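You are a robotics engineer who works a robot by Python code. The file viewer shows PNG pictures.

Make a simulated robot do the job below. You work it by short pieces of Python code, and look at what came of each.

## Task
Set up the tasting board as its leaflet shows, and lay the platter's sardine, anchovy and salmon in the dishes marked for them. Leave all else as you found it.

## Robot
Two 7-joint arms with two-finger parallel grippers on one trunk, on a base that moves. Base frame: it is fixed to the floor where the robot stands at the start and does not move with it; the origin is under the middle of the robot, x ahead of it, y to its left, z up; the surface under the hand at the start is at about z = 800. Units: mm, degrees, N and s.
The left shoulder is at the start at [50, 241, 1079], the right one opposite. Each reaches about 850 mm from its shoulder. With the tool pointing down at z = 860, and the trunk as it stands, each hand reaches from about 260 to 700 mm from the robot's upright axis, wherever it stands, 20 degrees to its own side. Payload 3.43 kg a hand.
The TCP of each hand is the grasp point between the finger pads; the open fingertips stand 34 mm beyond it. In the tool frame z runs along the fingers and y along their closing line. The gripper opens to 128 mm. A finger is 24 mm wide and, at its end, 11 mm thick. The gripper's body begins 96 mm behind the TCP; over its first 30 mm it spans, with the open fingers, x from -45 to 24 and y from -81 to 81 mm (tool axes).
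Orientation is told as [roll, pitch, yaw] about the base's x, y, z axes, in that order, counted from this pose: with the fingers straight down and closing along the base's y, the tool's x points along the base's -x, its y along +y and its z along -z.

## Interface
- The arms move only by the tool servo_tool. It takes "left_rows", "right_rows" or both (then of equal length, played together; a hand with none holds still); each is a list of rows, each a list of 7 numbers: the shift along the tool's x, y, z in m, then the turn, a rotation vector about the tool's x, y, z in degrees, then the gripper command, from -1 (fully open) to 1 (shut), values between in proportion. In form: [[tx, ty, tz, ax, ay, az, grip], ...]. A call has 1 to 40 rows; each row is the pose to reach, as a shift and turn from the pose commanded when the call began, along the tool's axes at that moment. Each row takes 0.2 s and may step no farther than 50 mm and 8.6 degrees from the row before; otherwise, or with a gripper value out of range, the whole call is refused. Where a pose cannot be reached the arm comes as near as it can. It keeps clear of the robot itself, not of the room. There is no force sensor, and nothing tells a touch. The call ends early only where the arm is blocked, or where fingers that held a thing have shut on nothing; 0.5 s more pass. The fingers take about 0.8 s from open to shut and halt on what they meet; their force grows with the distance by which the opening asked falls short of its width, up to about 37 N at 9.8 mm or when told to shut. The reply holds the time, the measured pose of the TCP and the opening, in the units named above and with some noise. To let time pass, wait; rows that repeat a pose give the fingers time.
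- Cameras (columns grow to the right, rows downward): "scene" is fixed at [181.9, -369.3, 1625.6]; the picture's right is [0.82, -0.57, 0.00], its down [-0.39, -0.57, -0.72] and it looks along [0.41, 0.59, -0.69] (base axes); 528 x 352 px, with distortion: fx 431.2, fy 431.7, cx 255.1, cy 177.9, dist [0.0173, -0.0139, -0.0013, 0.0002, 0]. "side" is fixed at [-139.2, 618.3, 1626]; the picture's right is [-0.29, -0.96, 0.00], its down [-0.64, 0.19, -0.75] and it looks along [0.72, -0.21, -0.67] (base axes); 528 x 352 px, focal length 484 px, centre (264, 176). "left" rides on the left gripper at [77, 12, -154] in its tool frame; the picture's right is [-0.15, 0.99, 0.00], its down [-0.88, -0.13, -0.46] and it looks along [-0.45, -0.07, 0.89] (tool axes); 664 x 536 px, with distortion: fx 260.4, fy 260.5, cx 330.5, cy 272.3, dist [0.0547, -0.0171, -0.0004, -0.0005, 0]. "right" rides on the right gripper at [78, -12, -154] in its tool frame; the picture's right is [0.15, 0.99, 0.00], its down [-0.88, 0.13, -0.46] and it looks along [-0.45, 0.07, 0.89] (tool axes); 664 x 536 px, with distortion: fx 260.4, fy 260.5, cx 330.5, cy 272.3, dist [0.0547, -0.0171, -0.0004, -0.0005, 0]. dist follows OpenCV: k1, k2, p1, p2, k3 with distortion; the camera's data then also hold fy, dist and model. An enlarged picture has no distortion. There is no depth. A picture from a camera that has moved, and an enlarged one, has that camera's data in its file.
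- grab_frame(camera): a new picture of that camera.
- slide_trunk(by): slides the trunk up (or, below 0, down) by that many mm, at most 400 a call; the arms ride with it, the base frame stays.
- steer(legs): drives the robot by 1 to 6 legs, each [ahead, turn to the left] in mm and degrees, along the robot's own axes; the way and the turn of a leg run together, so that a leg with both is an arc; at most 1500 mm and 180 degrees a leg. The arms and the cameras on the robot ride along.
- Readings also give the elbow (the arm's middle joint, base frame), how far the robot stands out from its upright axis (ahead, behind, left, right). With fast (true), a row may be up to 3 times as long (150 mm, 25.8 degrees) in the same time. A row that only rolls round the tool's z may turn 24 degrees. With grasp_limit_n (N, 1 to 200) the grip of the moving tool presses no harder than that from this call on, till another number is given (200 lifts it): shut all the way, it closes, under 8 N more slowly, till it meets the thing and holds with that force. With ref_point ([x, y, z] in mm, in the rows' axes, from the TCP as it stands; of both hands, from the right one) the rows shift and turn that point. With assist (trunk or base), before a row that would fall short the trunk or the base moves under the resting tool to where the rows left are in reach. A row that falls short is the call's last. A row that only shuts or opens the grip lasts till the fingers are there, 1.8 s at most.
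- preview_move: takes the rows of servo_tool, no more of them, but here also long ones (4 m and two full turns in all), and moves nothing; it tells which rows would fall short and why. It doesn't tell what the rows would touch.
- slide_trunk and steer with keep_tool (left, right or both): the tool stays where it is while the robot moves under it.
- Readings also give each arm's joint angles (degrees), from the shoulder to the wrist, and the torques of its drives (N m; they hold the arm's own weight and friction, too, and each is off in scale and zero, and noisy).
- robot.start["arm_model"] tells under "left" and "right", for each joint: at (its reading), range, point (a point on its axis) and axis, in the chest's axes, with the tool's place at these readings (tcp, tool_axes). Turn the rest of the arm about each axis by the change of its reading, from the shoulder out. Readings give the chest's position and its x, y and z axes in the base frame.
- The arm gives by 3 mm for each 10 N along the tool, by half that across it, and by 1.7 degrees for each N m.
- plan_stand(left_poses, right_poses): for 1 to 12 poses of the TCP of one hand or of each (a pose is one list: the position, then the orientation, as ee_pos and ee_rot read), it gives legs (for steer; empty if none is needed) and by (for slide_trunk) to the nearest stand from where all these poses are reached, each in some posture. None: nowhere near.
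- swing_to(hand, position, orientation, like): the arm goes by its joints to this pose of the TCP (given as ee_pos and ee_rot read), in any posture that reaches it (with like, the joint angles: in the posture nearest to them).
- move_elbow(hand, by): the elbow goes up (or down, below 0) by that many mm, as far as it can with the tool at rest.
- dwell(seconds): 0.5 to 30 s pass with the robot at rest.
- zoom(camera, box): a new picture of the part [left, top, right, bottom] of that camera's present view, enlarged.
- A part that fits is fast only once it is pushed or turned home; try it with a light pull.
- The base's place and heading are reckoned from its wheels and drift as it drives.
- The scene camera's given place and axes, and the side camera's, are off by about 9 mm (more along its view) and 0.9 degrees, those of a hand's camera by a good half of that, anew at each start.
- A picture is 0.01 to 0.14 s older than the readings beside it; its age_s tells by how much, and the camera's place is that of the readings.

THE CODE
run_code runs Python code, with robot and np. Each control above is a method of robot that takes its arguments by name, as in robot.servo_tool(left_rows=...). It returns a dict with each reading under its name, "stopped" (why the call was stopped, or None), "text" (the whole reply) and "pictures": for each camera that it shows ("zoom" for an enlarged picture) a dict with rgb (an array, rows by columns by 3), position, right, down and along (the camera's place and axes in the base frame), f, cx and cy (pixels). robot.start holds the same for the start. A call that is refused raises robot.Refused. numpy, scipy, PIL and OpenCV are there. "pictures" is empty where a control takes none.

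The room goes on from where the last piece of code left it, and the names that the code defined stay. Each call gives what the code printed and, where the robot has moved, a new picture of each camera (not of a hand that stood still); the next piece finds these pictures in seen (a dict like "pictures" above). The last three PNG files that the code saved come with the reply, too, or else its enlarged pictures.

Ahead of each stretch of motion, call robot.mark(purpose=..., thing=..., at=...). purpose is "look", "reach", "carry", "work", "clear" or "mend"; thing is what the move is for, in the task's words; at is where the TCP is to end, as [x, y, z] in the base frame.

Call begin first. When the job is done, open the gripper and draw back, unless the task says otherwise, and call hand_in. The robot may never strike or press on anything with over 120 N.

Request:
begin()

```text
The code runs in /workdir/runs/start0.
time_s: 0.0
left_ee_pos: [342.7, 404.8, 972.8]
left_ee_rot: [0.0, 0.0, 0.1]
left_finger_gap: 128.0
left_joint angles: [-1.7, 108.6, 15.4, 115.3, 112.6, -93.7, 28.9]
left_joint torques: [7.67, 8.55, 6.59, -2.69, 0.06, 0.07, -0.04]
left_elbow: [72.5, 531.8, 1181.4]
right_ee_pos: [439.8, 26.1, 1002.6]
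right_ee_rot: [0.0, -0.1, 0.0]
right_finger_gap: 128.0
right_joint angles: [123.1, 4.6, -105.1, 78.4, -55.2, 86.4, -111.8]
right_joint torques: [11.94, 3.16, 4.84, -3.84, 0.23, -0.15, 0.44]
right_elbow: [313.5, -247.1, 1247.1]
trunk travel left (down, up): [-250.0, 151.0]
robot x, y, heading: [-1.2, -0.9, 0.1]
stands out: [485.0, 280.0, 604.0, 311.0]
chest position: [0.8, 0.0, 1079.1]
chest axes: [[1.0, 0.0, 0.0], [0.0, 1.0, 0.0], [0.0, 0.0, 1.0]]
at 0 s; pictures: scene, right, left, side
```

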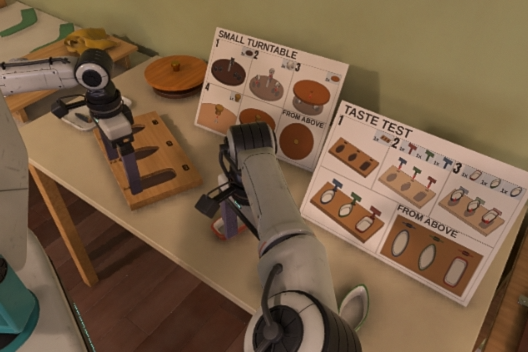

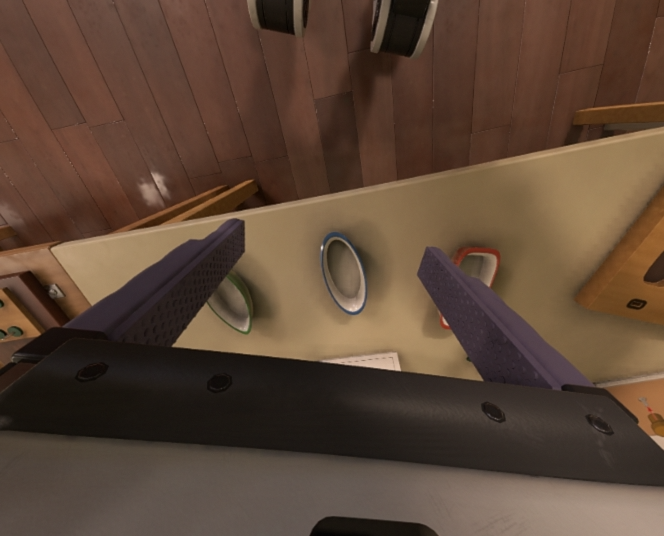

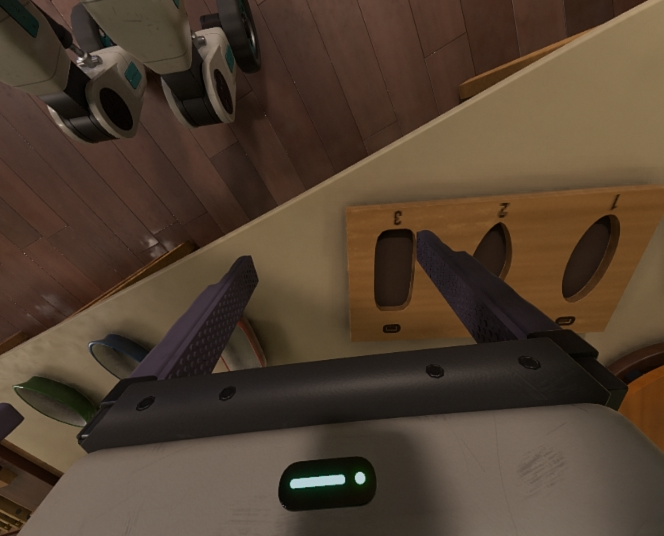

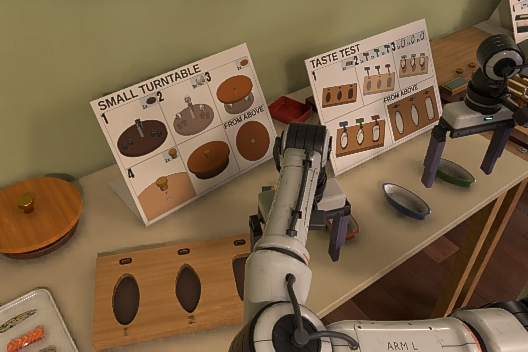

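```python
from PIL import Image
import os
def sv(p,name):
    Image.fromarray(np.asarray(p['rgb']).astype('uint8')).save(name)
def zm(cam,box,name):
    r=robot.zoom(camera=cam,box=box)
    p=r['pictures']['zoom']
    sv(p,name)
    return p
p=zm('scene',[300,90,528,310],'z1.png')
print(p['rgb'].shape, {k:v for k,v in p.items() if k!='rgb'})
p=zm('scene',[370,130,460,220],'z2.png')
p=zm('side',[0,260,120,352],'z3.png')
print(robot.start.keys())
print(robot.start['arm_model'])
```

```text
(354, 528, 3) {'position': array([ 181.9, -369.3, 1625.6]), 'right': array([ 0.8246, -0.5657,  0.    ]), 'down': array([-0.3931, -0.573 , -0.7192]), 'along': array([ 0.4068,  0.593 , -0.6948]), 'f': 695.7, 'cx': 88.4, 'cy': 141.2, 'age_s': 0.092}
dict_keys(['stopped', 'text', 'time_s', 'left_ee_pos', 'left_ee_rot', 'left_finger_gap', 'left_joint angles', 'left_joint torques', 'left_elbow', 'right_ee_pos', 'right_ee_rot', 'right_finger_gap', 'right_joint angles', 'right_joint torques', 'right_elbow', 'trunk travel left (down, up)', 'robot x, y, heading', 'stands out', 'chest position', 'chest axes', 'pictures', 'arm_model'])
{'left': {'at': [-1.7, 108.6, 15.37, 115.33, 112.59, -93.72, 28.93], 'range': [[-66.0, 170.0], [-23.0, 147.0], [-147.0, 147.0], [2.0, 144.0], [-164.0, 164.0], [-115.0, 115.0], [-172.0, 172.0]], 'point': [[50.0, 176.8, 0.0], [50.0, 241.2, 0.0], [50.9, 329.3, 29.7], [72.4, 533.3, 103.3], [164.7, 503.4, 117.2], [343.0, 405.1, 130.4], [343.0, 405.1, 75.4]], 'axis': [[0.0, -1.0, 0.0], [0.9996, 0.0, -0.0296], [-0.0095, -0.9477, -0.3189], [0.2379, 0.3076, -0.9213], [-0.8738, 0.4819, -0.0648], [-0.4829, -0.8757, -0.0001], [0.0, -0.0001, 1.0]], 'slides': [False, False, False, False, False, False, False], 'tcp': [343.0, 405.1, -105.6], 'tool_axes': [[-1.0, -0.001, 0.0], [-0.001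, 1.0, 0.0001], [0.0, 0.0001, -1.0]]}, 'right': {'at': [123.14, 4.62, -105.13, 78.43, -55.22, 86.37, -111.81], 'range': [[-66.0, 170.0], [-23.0, 147.0], [-147.0, 147.0], [2.0, 144.0], [-164.0, 164.0], [-115.0, 115.0], [-172.0, 172.0]], 'point': [[50.0, -176.7, 0.0], [50.0, -241.1, 0.0], [127.6, -248.6, 50.7], [312.9, -246.9, 165.4], [364.0, -163.3, 170.7], [439.7, 25.7, 157.8], [439.7, 25.7, 102.8]], 'axis': [[0.0, -1.0, 0.0], [0.5467, 0.0, -0.8373], [0.8346, -0.0805, 0.545], [-0.5102, 0.2602, 0.8198], [0.371, 0.9265, -0.0632], [-0.9284, 0.3717, 0.0002], [-0.0001, 0.0001, -1.0]], 'slides': [False, False, False, False, False, False, False], 'tcp': [439.7, 25.7, -78.2], 'tool_axes': [[-1.0, 0.0001, 0.0001], [0.0001, 1.0, 0.0001], [-0.0001, 0.0001, -1.0]]}}
at 0 s; pictures: z1.png, z2.png, z3.png
```

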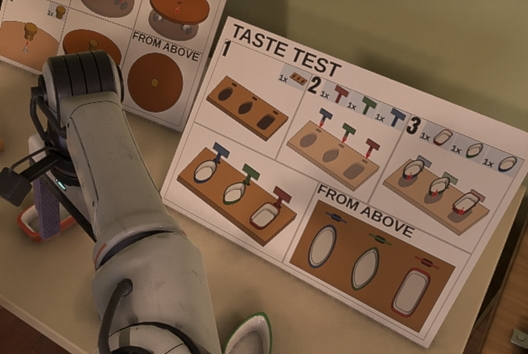

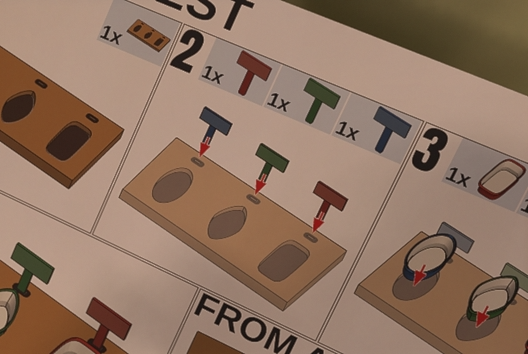

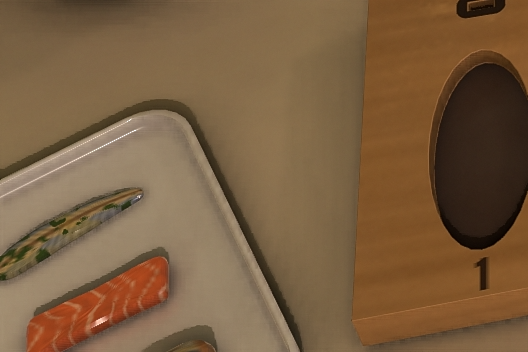

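```python
def mosaic(items,name,cols=2):
    ims=[]
    for cam,box in items:
        r=robot.zoom(camera=cam,box=box)
        ims.append(np.asarray(r['pictures']['zoom']['rgb']).astype('uint8'))
    H=max(i.shape[0] for i in ims);W=max(i.shape[1] for i in ims)
    rows=(len(ims)+cols-1)//cols
    M=np.zeros((rows*H,cols*W,3),'uint8')
    for k,i in enumerate(ims):
        M[(k//cols)*H:(k//cols)*H+i.shape[0],(k%cols)*W:(k%cols)*W+i.shape[1]]=i
    Image.fromarray(M).save(name)
mosaic([('scene',[430,150,528,240]),('scene',[305,165,400,250]),('scene',[375,200,500,305]),('scene',[320,115,400,185])],'m1.png')
mosaic([('side',[230,150,370,260]),('scene',[170,160,290,260]),('scene',[20,60,140,150]),('side',[250,80,340,140])],'m2.png')
mosaic([('side',[370,140,490,230]),('side',[80,220,260,352]),('scene',[80,100,220,220]),('side',[420,40,528,160])],'m3.png')
```

```text
at 0 s; pictures: m1.png, m2.png, m3.png
```

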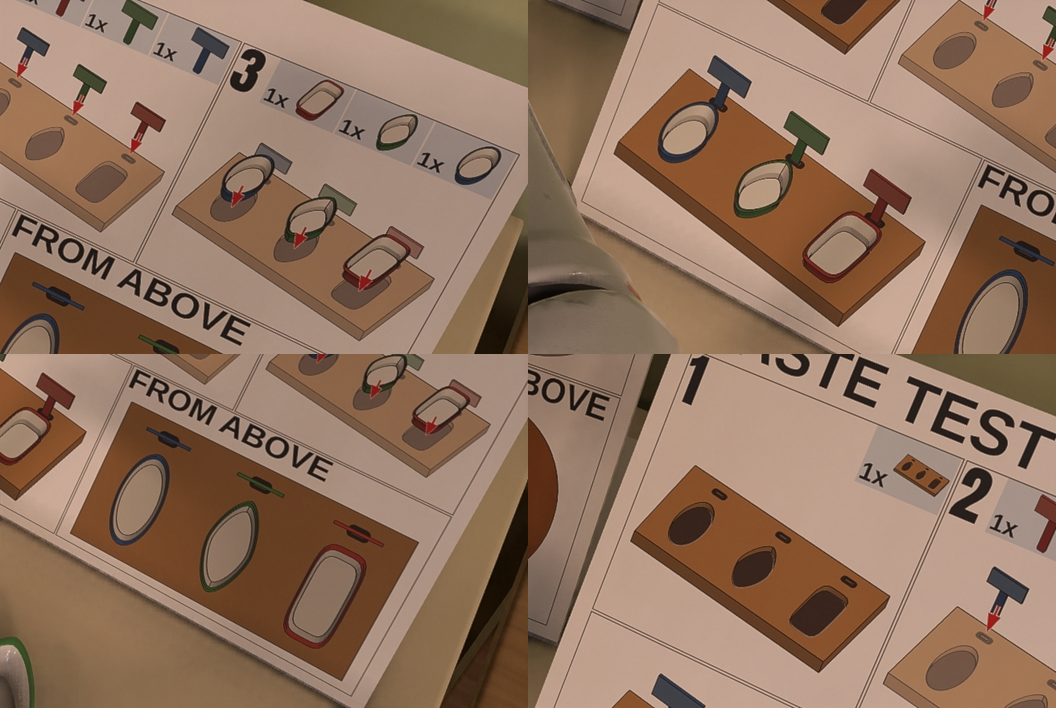

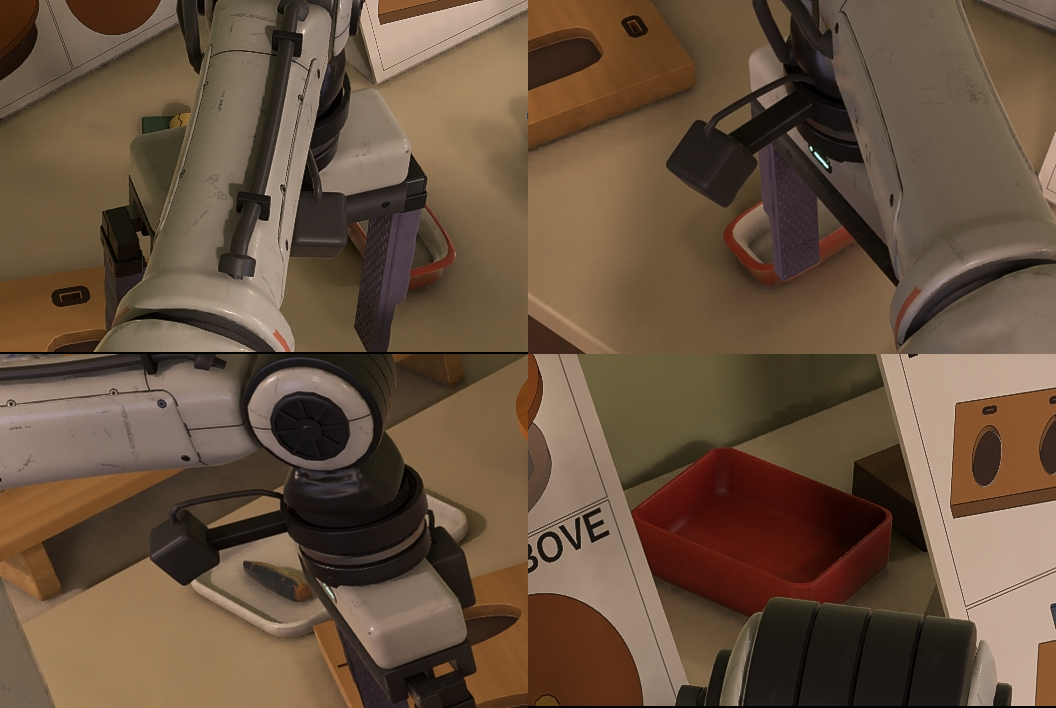

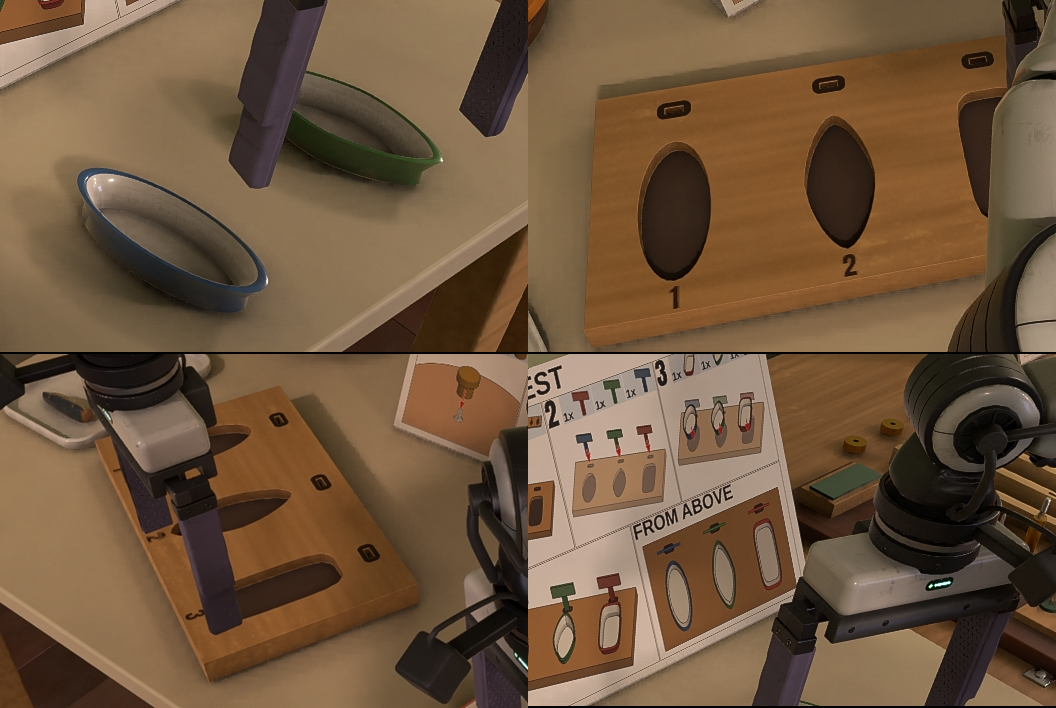

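```python
import cv2
from scipy.spatial.transform import Rotation as Rot
S=robot.start['pictures']
for k,v in S.items(): print(k,{a:b for a,b in v.items() if a!='rgb'})
def Kd(p):
    fx=p.get('fx',p['f']); fy=p.get('fy',fx)
    K=np.array([[fx,0,p['cx']],[0,fy,p['cy']],[0,0,1.]])
    d=np.array(p.get('dist',[0,0,0,0,0]) if p.get('dist',None) is not None else [0]*5,float)
    return K,d
def ray(p,uv):
    K,d=Kd(p)
    x,y=cv2.undistortPoints(np.array([[uv]],float),K,d)[0,0]
    v=x*np.array(p['right'])+y*np.array(p['down'])+np.array(p['along'])
    return np.array(p['position'],float),v/np.linalg.norm(v)
def bp(p,uv,z):
    o,v=ray(p,uv); return o+v*(z-o[2])/v[2]
def proj(p,X):
    K,d=Kd(p); X=np.atleast_2d(np.array(X,float))
    R=np.array([p['right'],p['down'],p['along']],float)
    C=(X-np.array(p['position']))@R.T
    return cv2.projectPoints(C,np.zeros(3),np.zeros(3),K,d)[0].reshape(-1,2)
def tri(obs):
    A=np.zeros((3,3));b=np.zeros(3);rs=[]
    for p,uv in obs:
        o,v=ray(p,uv);M=np.eye(3)-np.outer(v,v);A+=M;b+=M@o;rs.append((o,M))
    X=np.linalg.solve(A,b)
    return X,[float(np.linalg.norm(M@(X-o))) for o,M in rs]
np.set_printoptions(precision=1,suppress=True)
print('board corner near right', tri([(S['left'],(346,207)),(S['scene'],(131,204))]))
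print('slot3', tri([(S['left'],(391,328)),(S['scene'],(186,167.5)),(S['side'],(239.5,242.5))]))
print('slot1', tri([(S['left'],(566,321)),(S['scene'],(155,122)),(S['side'],(125.5,261))]))
print('blue', tri([(S['right'],(344,273)),(S['side'],(406,200))]))
print('green sign', bp(S['side'],(266,188),850),bp(S['side'],(266,188),800),bp(S['side'],(266,188),880))
for n,uv in dict(green=(455,173),blue=(406,200),red=(345,228),anch=(18,320),salmon=(27,338),platc=(45,290)).items(): print(n,bp(S['side'],uv,810))
for uv in [(55,243),(330,195),(660,128)]: print('edge',bp(S['right'],uv,800))
for uv in [(146,226),(276,160),(335,177),(440,130)]: print('leaf',bp(S['side'],uv,800))
for uv in [(195,125),(302,216),(466,306)]: print('leaf',bp(S['scene'],uv,800))
print(tri([(S['scene'],(341,100)),(S['side'],(305,60))]),tri([(S['scene'],(349,65)),(S['side'],(245,42))]),tri([(S['scene'],(218,27)),(S['side'],(90,101))]))
```

```text
scene {'position': array([ 181.9, -369.3, 1625.6]), 'right': array([ 0.8246, -0.5657,  0.    ]), 'down': array([-0.3931, -0.573 , -0.7192]), 'along': array([ 0.4068,  0.593 , -0.6948]), 'f': 431.2, 'cx': 255.1, 'cy': 177.9, 'fy': 431.7, 'dist': array([ 0.0173, -0.0139, -0.0013,  0.0002,  0.    ]), 'model': 'radial', 'age_s': 0.092}
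right {'position': array([ 364. ,   15.6, 1154.4]), 'right': array([-1.457e-01,  9.893e-01, -4.000e-04]), 'down': array([0.8809, 0.1298, 0.455 ]), 'along': array([ 0.4502,  0.0659, -0.8905]), 'f': 260.4, 'cx': 330.5, 'cy': 272.3, 'fy': 260.5, 'dist': array([ 0.0547, -0.0171, -0.0004, -0.0005,  0.    ]), 'model': 'radial', 'age_s': 0.022}
left {'position': array([ 265.9,  415.7, 1128.3]), 'right': array([ 0.1456,  0.9894, -0.0013]), 'down': array([ 0.8805, -0.129 ,  0.4563]), 'along': array([ 0.4513, -0.0676, -0.8898]), 'f': 260.4, 'cx': 330.5, 'cy': 272.3, 'fy': 260.5, 'dist': array([ 0.0547, -0.0171, -0.0004, -0.0005,  0.    ]), 'model': 'radial', 'age_s': 0.042}
side {'position': array([-139.2,  618.3, 1626. ]), 'right': array([-0.2867, -0.958 ,  0.    ]), 'down': array([-0.6372,  0.1907, -0.7467]), 'along': array([ 0.7154, -0.2141, -0.6652]), 'f': 483.6, 'cx': 264.0, 'cy': 176.0, 'age_s': 0.101}
board corner near right (array([341.7, 423. , 814. ]), [0.622462096921243, 0.6224620969212294])
slot3 (array([528.9, 469.3, 816.9]), [1.3838601782431237, 7.6151872359381985, 7.246724248687467])
slot1 (array([547.2, 711.2, 818.5]), [1.7434957443593697, 8.340456144400557, 6.7412831512526825])
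blue (array([537.5,  62.4, 823. ]), [7.349592396599256, 7.34959239659914])
green sign [653.5 376.2 850. ] [704.5 360.6 800. ] [622.8 385.5 880. ]
green [ 609.5 -115.   810. ]
blue [557.5  53.7 810. ]
red [516.3 230.8 810. ]
anch [478.2 921.7 810. ]
salmon [433.5 902.9 810. ]
platc [535.  875.1 810. ]
edge [ 554.  -344.6  800. ]
edge [429.8  24.5 800. ]
edge [303.2 390.7 800. ]
leaf [661.3 662.1 800. ]
leaf [801.4 303.4 800. ]
leaf [693.3 179.3 800. ]
leaf [ 794.5 -189.2  800. ]
leaf [644.6 640.2 800. ]
leaf [684.7 154.3 800. ]
leaf [ 811.5 -235.   800. ]
(array([ 834.3,  222.4, 1058.5]), [5.996098011105406, 5.996098011105585]) (array([ 967. ,  335.2, 1056.3]), [7.630277764006042, 7.630277764005772]) (array([ 797.6,  720.6, 1056.8]), [7.165341511906976, 7.165341511907355])
at 0 s; pictures: none, as the robot has not moved
```

```python
mosaic([('right',[400,220,664,430]),('right',[180,200,400,380]),('left',[330,170,664,400]),('left',[0,0,330,260])],'m1.png')
print('knee',tri([(S['right'],(404,56)),(S['left'],(205,126))]),tri([(S['right'],(280,35)),(S['left'],(100,142))]))
print('table leg feet',bp(S['left'],(462,88),0),bp(S['left'],(190,245),0),bp(S['right'],(252,185),0),bp(S['right'],(577,116),0),bp(S['scene'],(92,284),0))
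print('wheel',bp(S['left'],(247,72),80))
def ps(**k):
    try:
        r=robot.plan_stand(**k); print(r['text'] if isinstance(r,dict) else r)
        return r
    except Exception as e: print('ERR',e)
ps(left_poses=[[480,920,840,0,0,20],[440,470,860,0,0,0]],right_poses=[[600,-115,840,0,0,20],[460,710,860,0,0,0],[650,370,880,0,0,0]])
ps(left_poses=[[480,920,840,0,0,20],[440,470,860,0,0,0]],right_poses=[[600,-115,840,0,0,20],[547,711,900,0,0,90],[650,370,880,0,0,90]])
ps(left_poses=[[480,920,840,0,0,20],[440,470,860,0,0,0],[547,711,900,0,0,-90],[650,370,880,0,0,-90]],right_poses=[[600,-115,840,0,0,20],[460,710,860,0,0,0]])
```

```text
knee (array([203.7, 144.5, 462.8]), [4.203152450891377, 4.20315245089135]) (array([ 202.5, -112.6,  440.3]), [3.4771280818018946, 3.477128081801955])
table leg feet [189.4 890.2   0. ] [ 607.2 -283.4    0. ] [ 587.6 -286.1    0. ] [173.5 908.6   0. ] [180.1 872.9   0. ]
wheel [ 51.6 177.8  80. ]
legs: [[0.0, 68.2], [403.9, 0.0], [0.0, -38.2]]
by: 0.0
legs: [[0.0, 68.2], [403.9, 0.0], [0.0, -38.2]]
by: 0.0
legs: None
by: None
at 0 s; pictures: scene, side, m1.png
```

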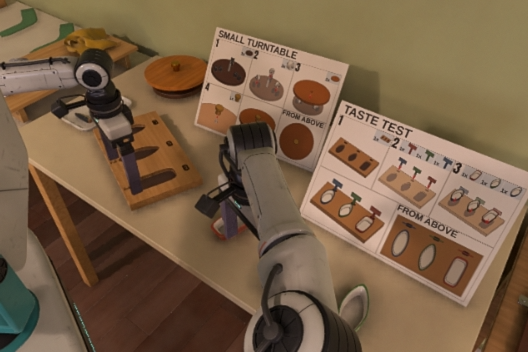

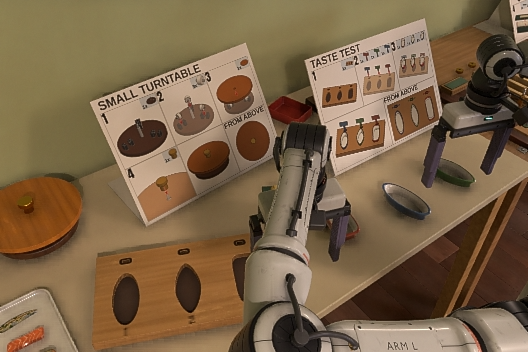

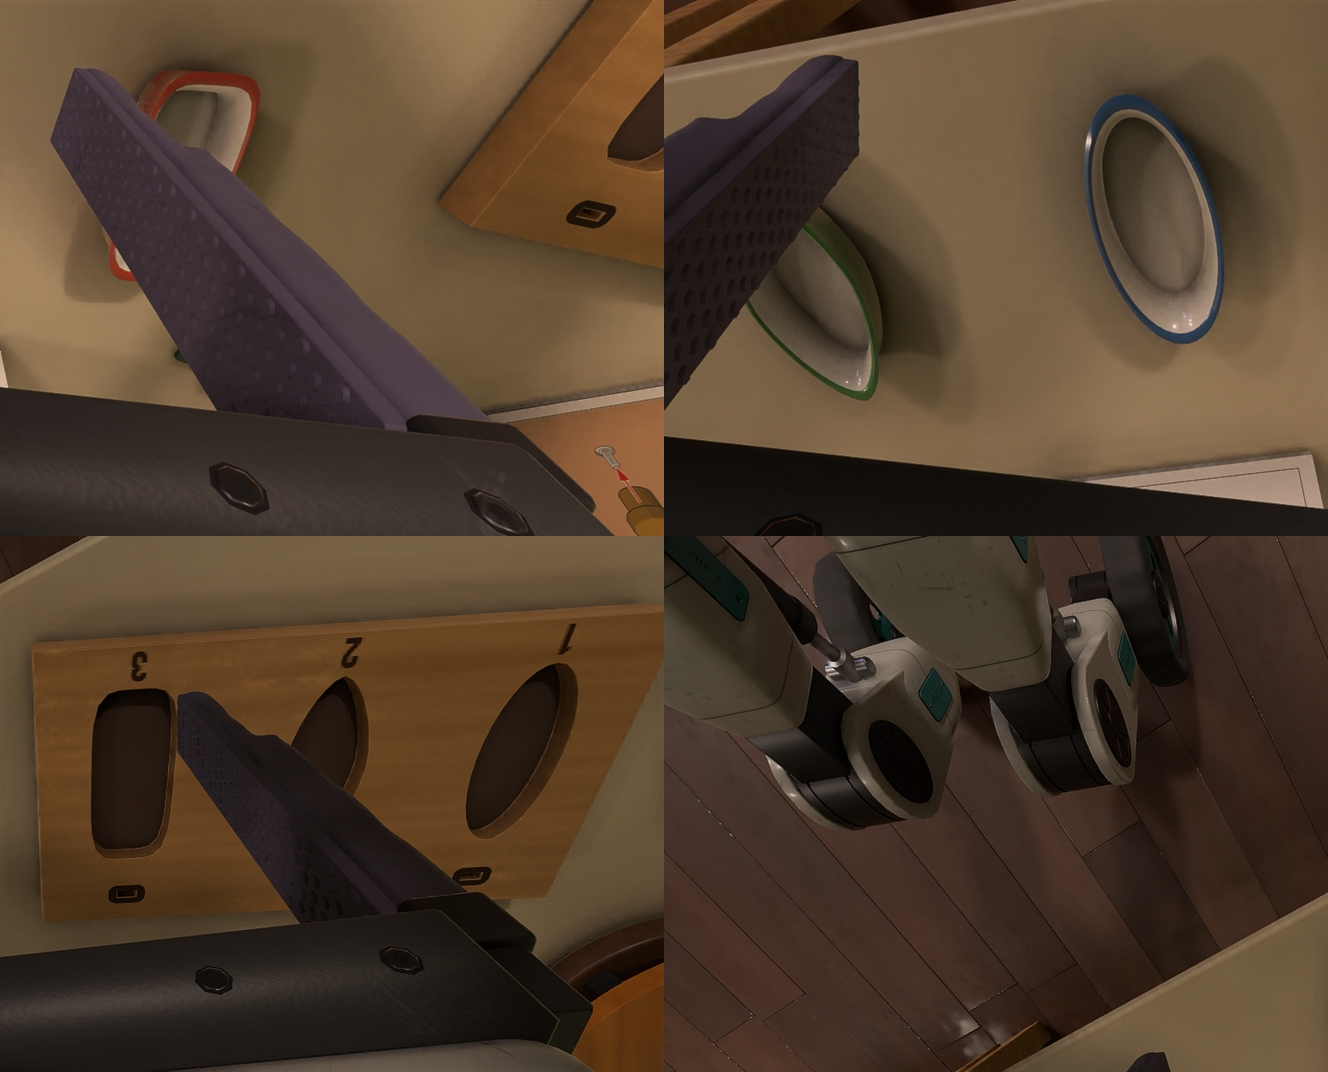

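```python
def ortho(p,z,xr,yr,s=1.0):
    # image up = +x, left = +y
    xs=np.arange(xr[1],xr[0],-1/s); ys=np.arange(yr[1],yr[0],-1/s)
    X,Y=np.meshgrid(xs,ys,indexing='ij')
    P=np.stack([X.ravel(),Y.ravel(),np.full(X.size,z,float)],1)
    R=np.array([p['right'],p['down'],p['along']],float)
    C=(P-np.array(p['position']))@R.T
    K,d=Kd(p)
    x=C[:,0]/C[:,2];y=C[:,1]/C[:,2];r2=x*x+y*y
    k=1+d[0]*r2+d[1]*r2*r2+d[4]*r2**3
    xd=x*k+2*d[2]*x*y+d[3]*(r2+2*x*x); yd=y*k+d[2]*(r2+2*y*y)+2*d[3]*x*y
    u=K[0,0]*xd+K[0,2];v=K[1,1]*yd+K[1,2]
    bad=(C[:,2]<=0)|(r2>3.2)
    u[bad]=-10;v[bad]=-10
    return cv2.remap(np.asarray(p['rgb']).astype('uint8'),u.reshape(X.shape).astype('float32'),v.reshape(X.shape).astype('float32'),cv2.INTER_CUBIC)
def grid(im,xr,yr,s,step=100):
    im=im.copy()
    for x in np.arange(np.ceil(xr[0]/step)*step,xr[1],step):
        r=int(round((xr[1]-x)*s)); ov=im.copy(); cv2.line(ov,(0,r),(im.shape[1],r),(0,255,255),1); im=cv2.addWeighted(ov,.3,im,.7,0); cv2.putText(im,str(int(x)),(2,r-2),0,.38,(0,255,255),1)
    for y in np.arange(np.ceil(yr[0]/step)*step,yr[1],step):
        c=int(round((yr[1]-y)*s)); ov=im.copy(); cv2.line(ov,(c,0),(c,im.shape[0]),(0,255,255),1); im=cv2.addWeighted(ov,.3,im,.7,0); cv2.putText(im,str(int(y)),(c+2,10),0,.38,(0,255,255),1)
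    return im
xr=(0,1200);yr=(-500,1300)
Image.fromarray(np.vstack([grid(ortho(S[c],795,xr,yr,.5),xr,yr,.5) for c in ['scene','side']])).save('o1.png')
Image.fromarray(np.vstack([grid(ortho(S[c],795,xr,yr,.5),xr,yr,.5) for c in ['left','right']])).save('o2.png')
mosaic([('side',[250,175,295,205]),('scene',[0,0,150,100])],'m1.png')
```

```text
at 0 s; pictures: o1.png, o2.png, m1.png
```

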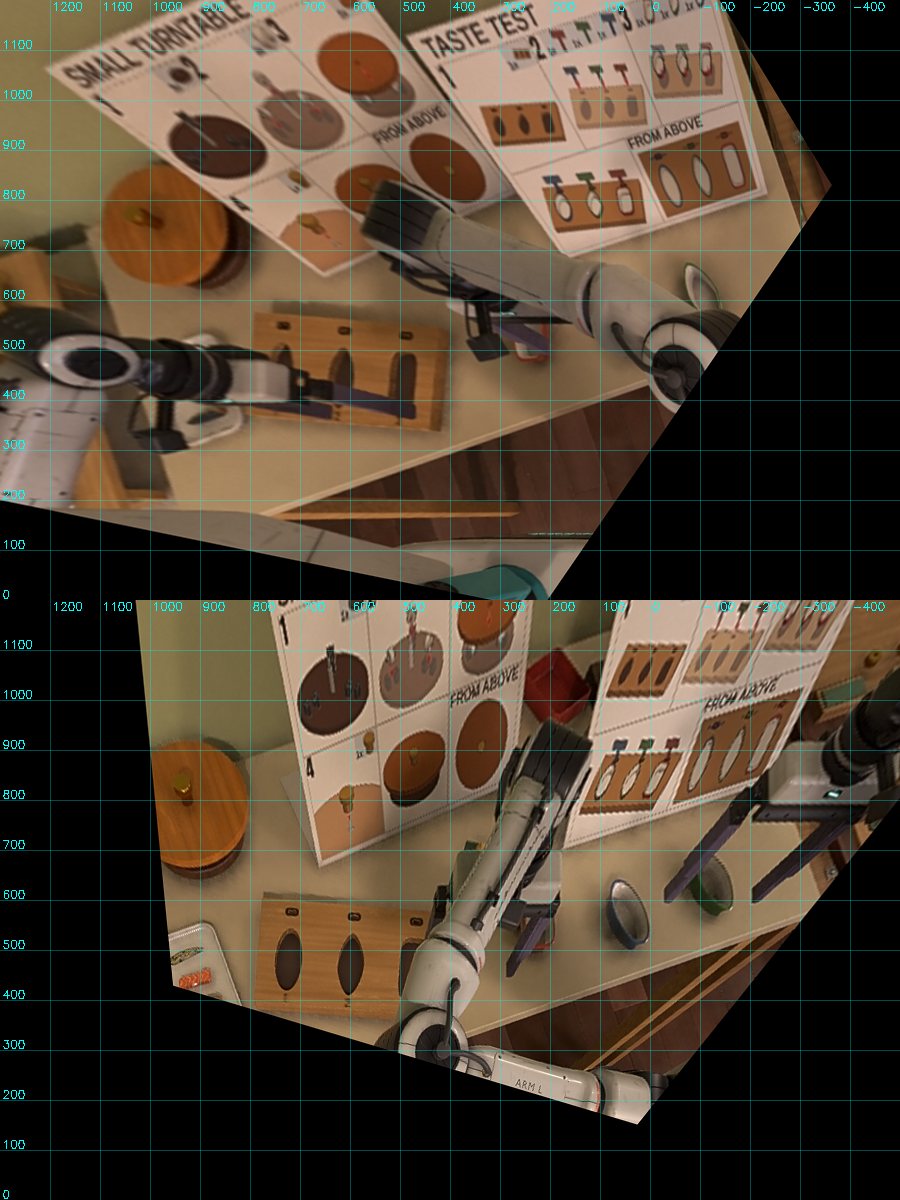

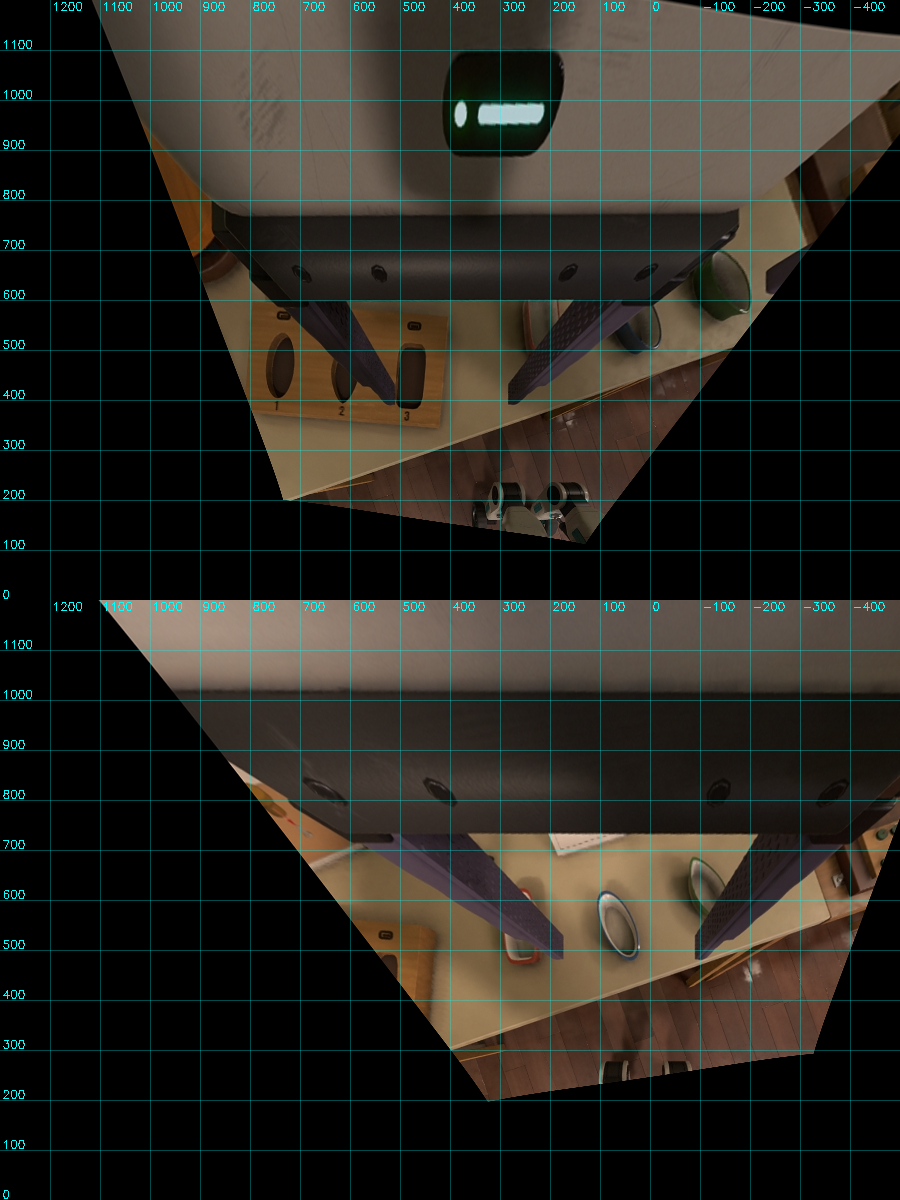

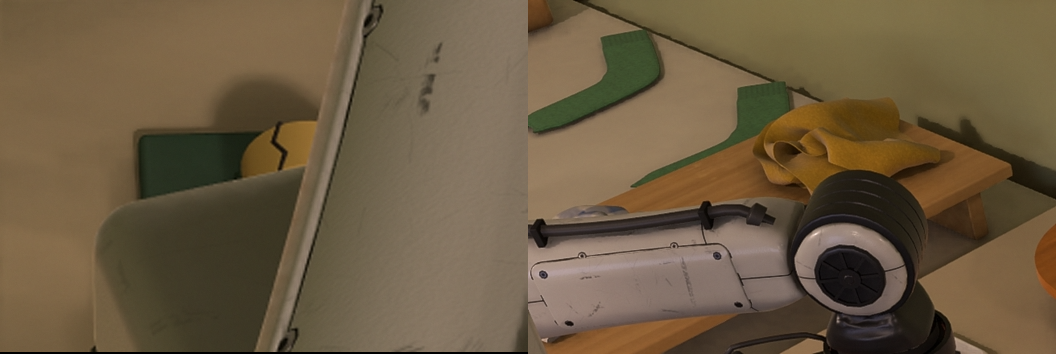

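```python
mosaic([('side',[285,80,345,120]),('scene',[300,60,390,130]),('scene',[440,220,528,352]),('scene',[60,60,150,120])],'m1.png')
mosaic([('side',[0,150,130,280]),('side',[430,0,528,100]),('side',[430,110,528,200]),('scene',[0,90,120,190])],'m2.png')
mosaic([('right',[0,220,160,380]),('right',[440,330,520,390]),('left',[0,340,200,536]),('left',[560,300,664,460])],'m3.png')
```

```text
at 0 s; pictures: m1.png, m2.png, m3.png
```

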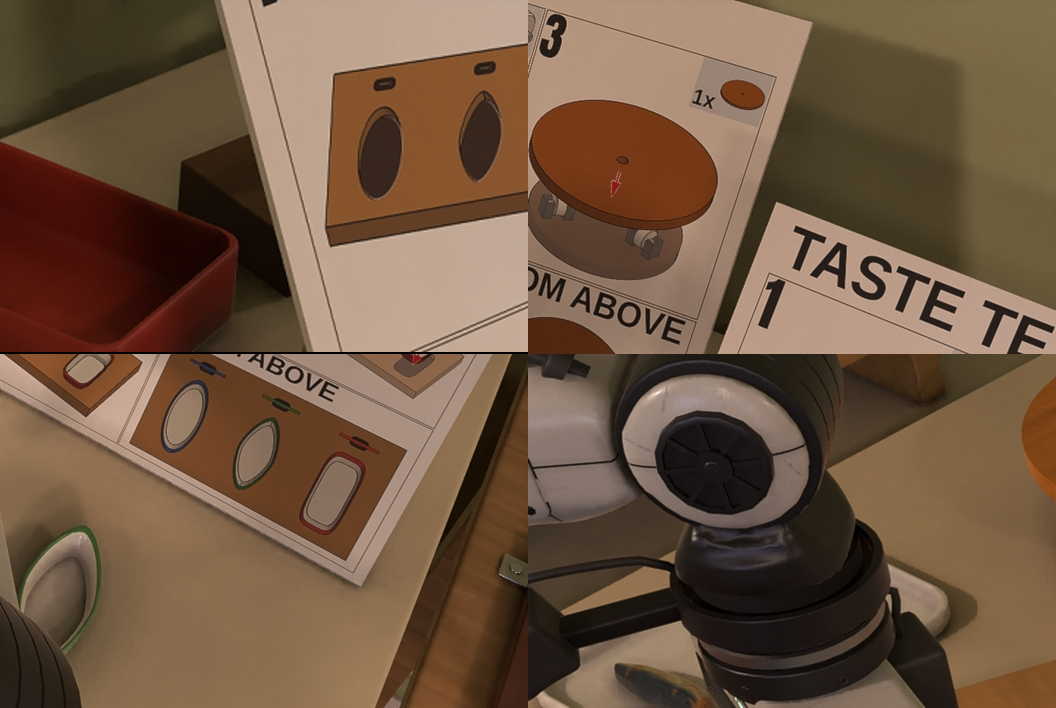

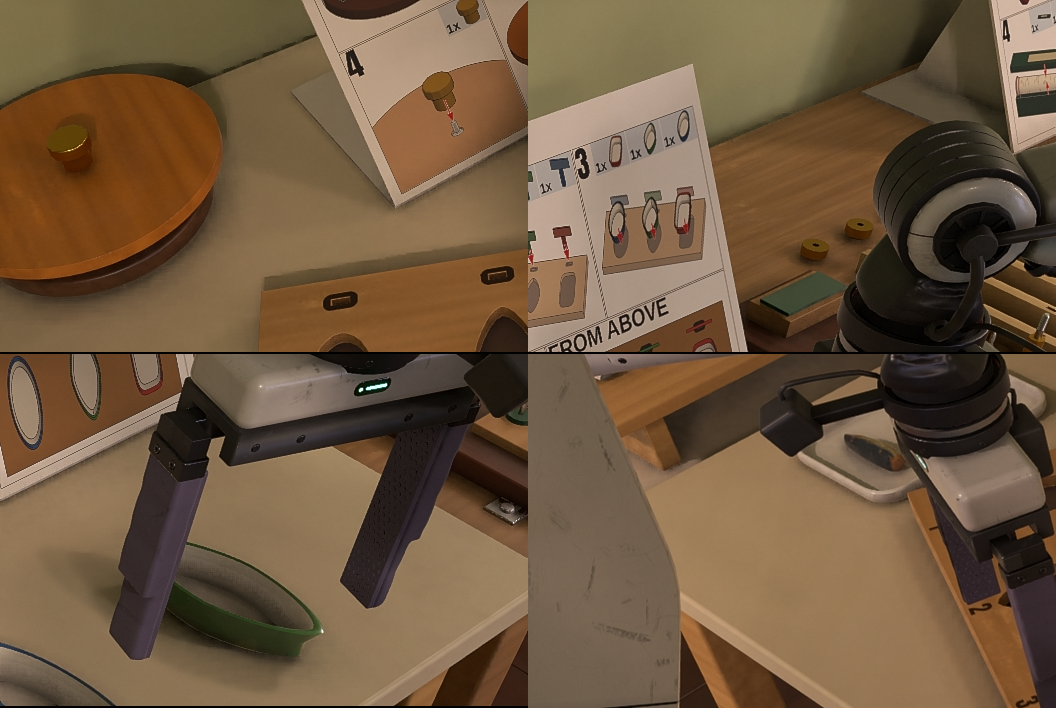

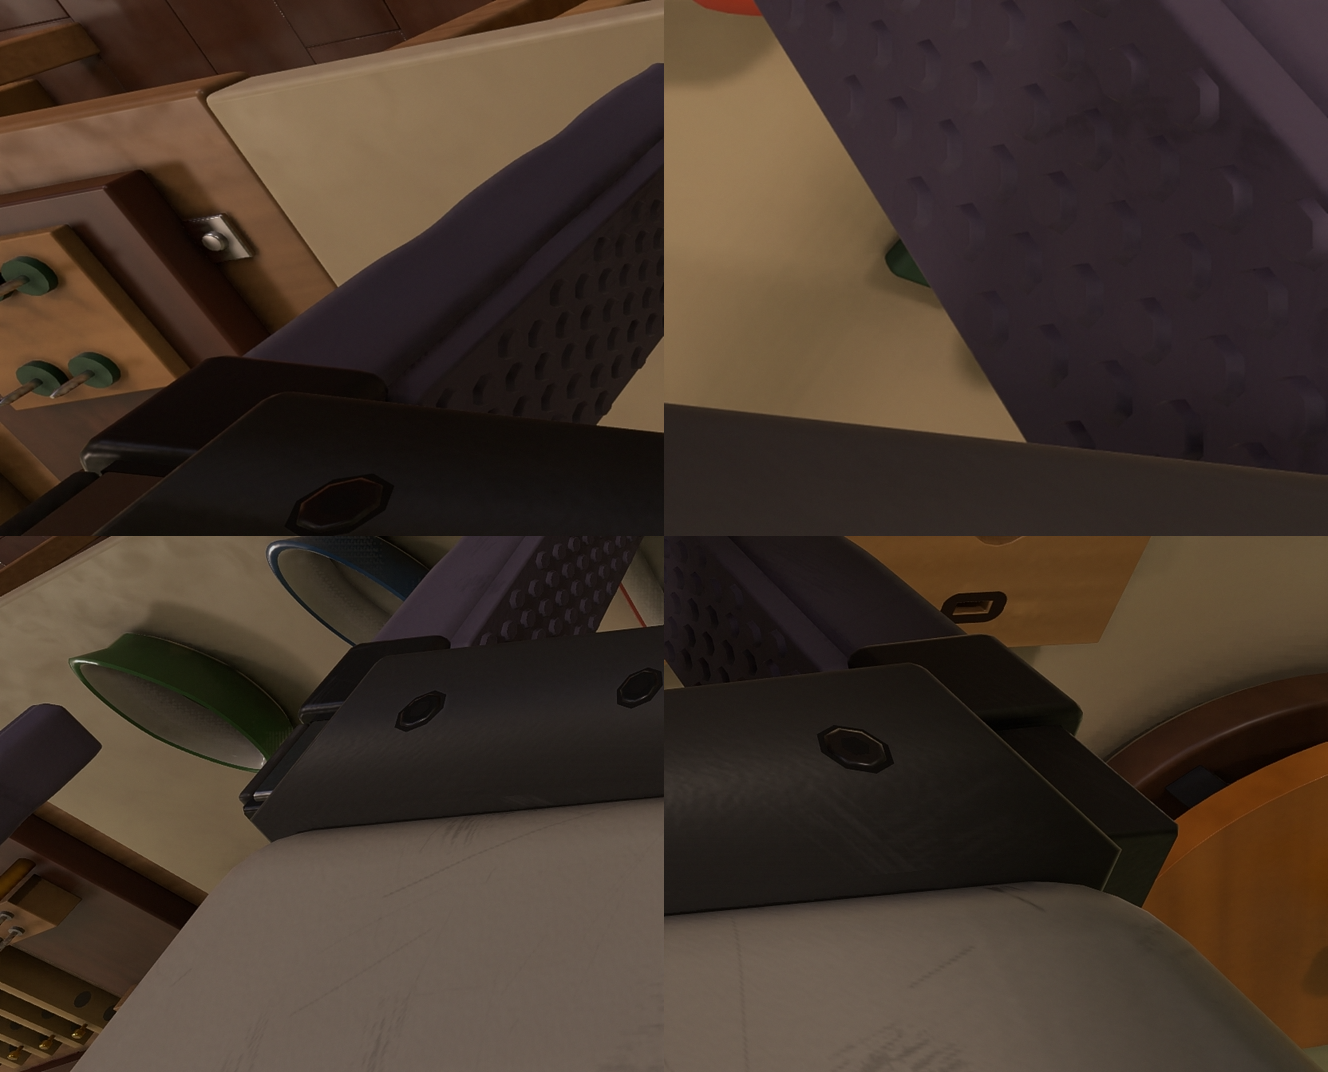

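```python
def st(r):
    global last
    last=r
    for k in ['stopped','time_s','left_ee_pos','left_ee_rot','left_finger_gap','right_ee_pos','right_ee_rot','right_finger_gap','robot x, y, heading','chest position']:
        print(k,r.get(k),end='; ')
    print()
    return r
robot.mark(purpose='look',thing='signs of the tasting board',at=[388,208,1003])
r=st(robot.steer(legs=[[0,25]]))
for c,p in r['pictures'].items(): print(c,p['position'],p['along'])
```

```text
stopped None; time_s 2.0; left_ee_pos [138.4, 512.1, 972.5]; left_ee_rot [0.0, 0.0, 25.0]; left_finger_gap 128.0; right_ee_pos [387.2, 209.8, 1000.2]; right_ee_rot [0.0, 0.1, 25.1]; right_finger_gap 128.0; robot x, y, heading [-1.9, 2.4, 25.1]; chest position [0.7, 0.1, 1079.1];
at 2 s; pictures: scene, right, left, side
```

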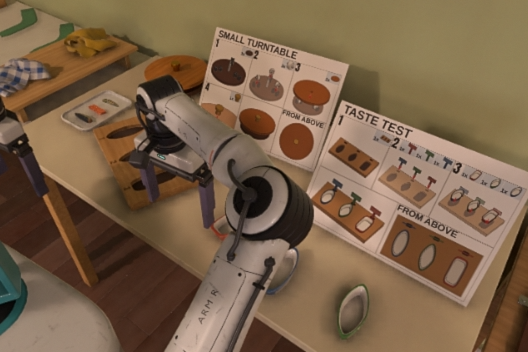

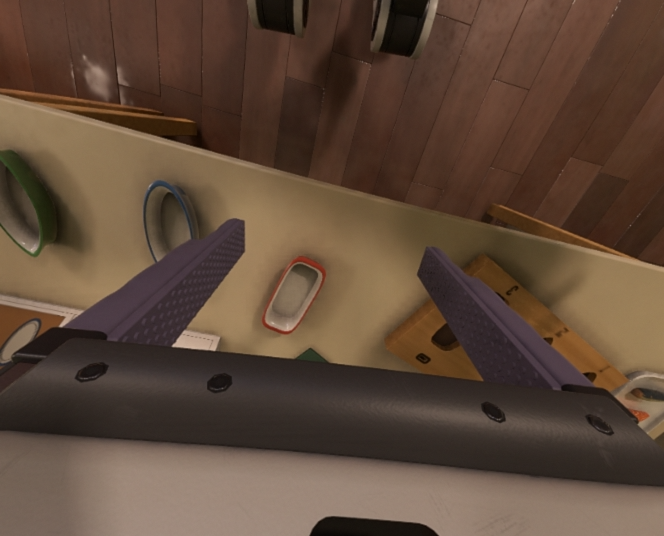

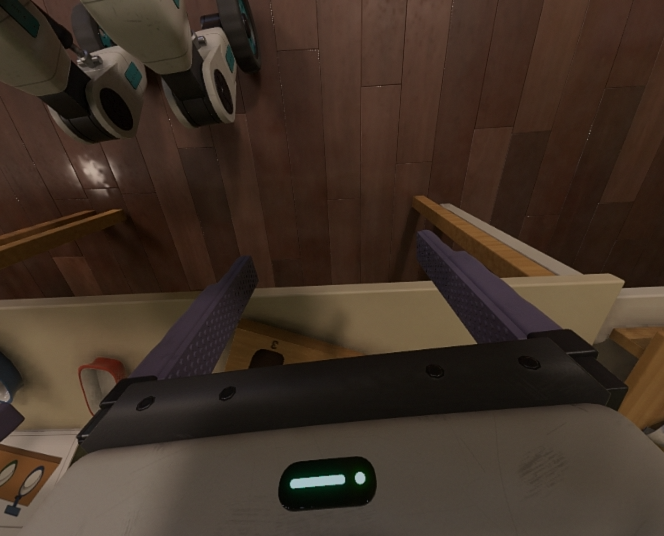

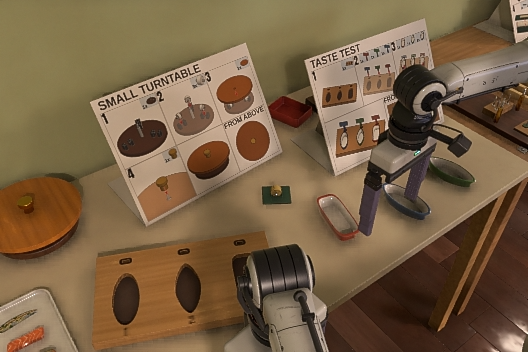

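```python
P1=dict(seen)
mosaic([('side',[260,80,350,140]),('side',[250,170,310,215]),('scene',[55,85,140,140]),('side',[305,180,375,245])],'m1.png')
mosaic([('scene',[320,275,390,345]),('scene',[255,240,320,300]),('side',[440,60,528,150]),('scene',[0,40,90,110])],'m2.png')
mosaic([('right',[245,245,345,345]),('right',[0,140,220,280])],'m3.png')
```

```text
at 2 s; pictures: m1.png, m2.png, m3.png
```

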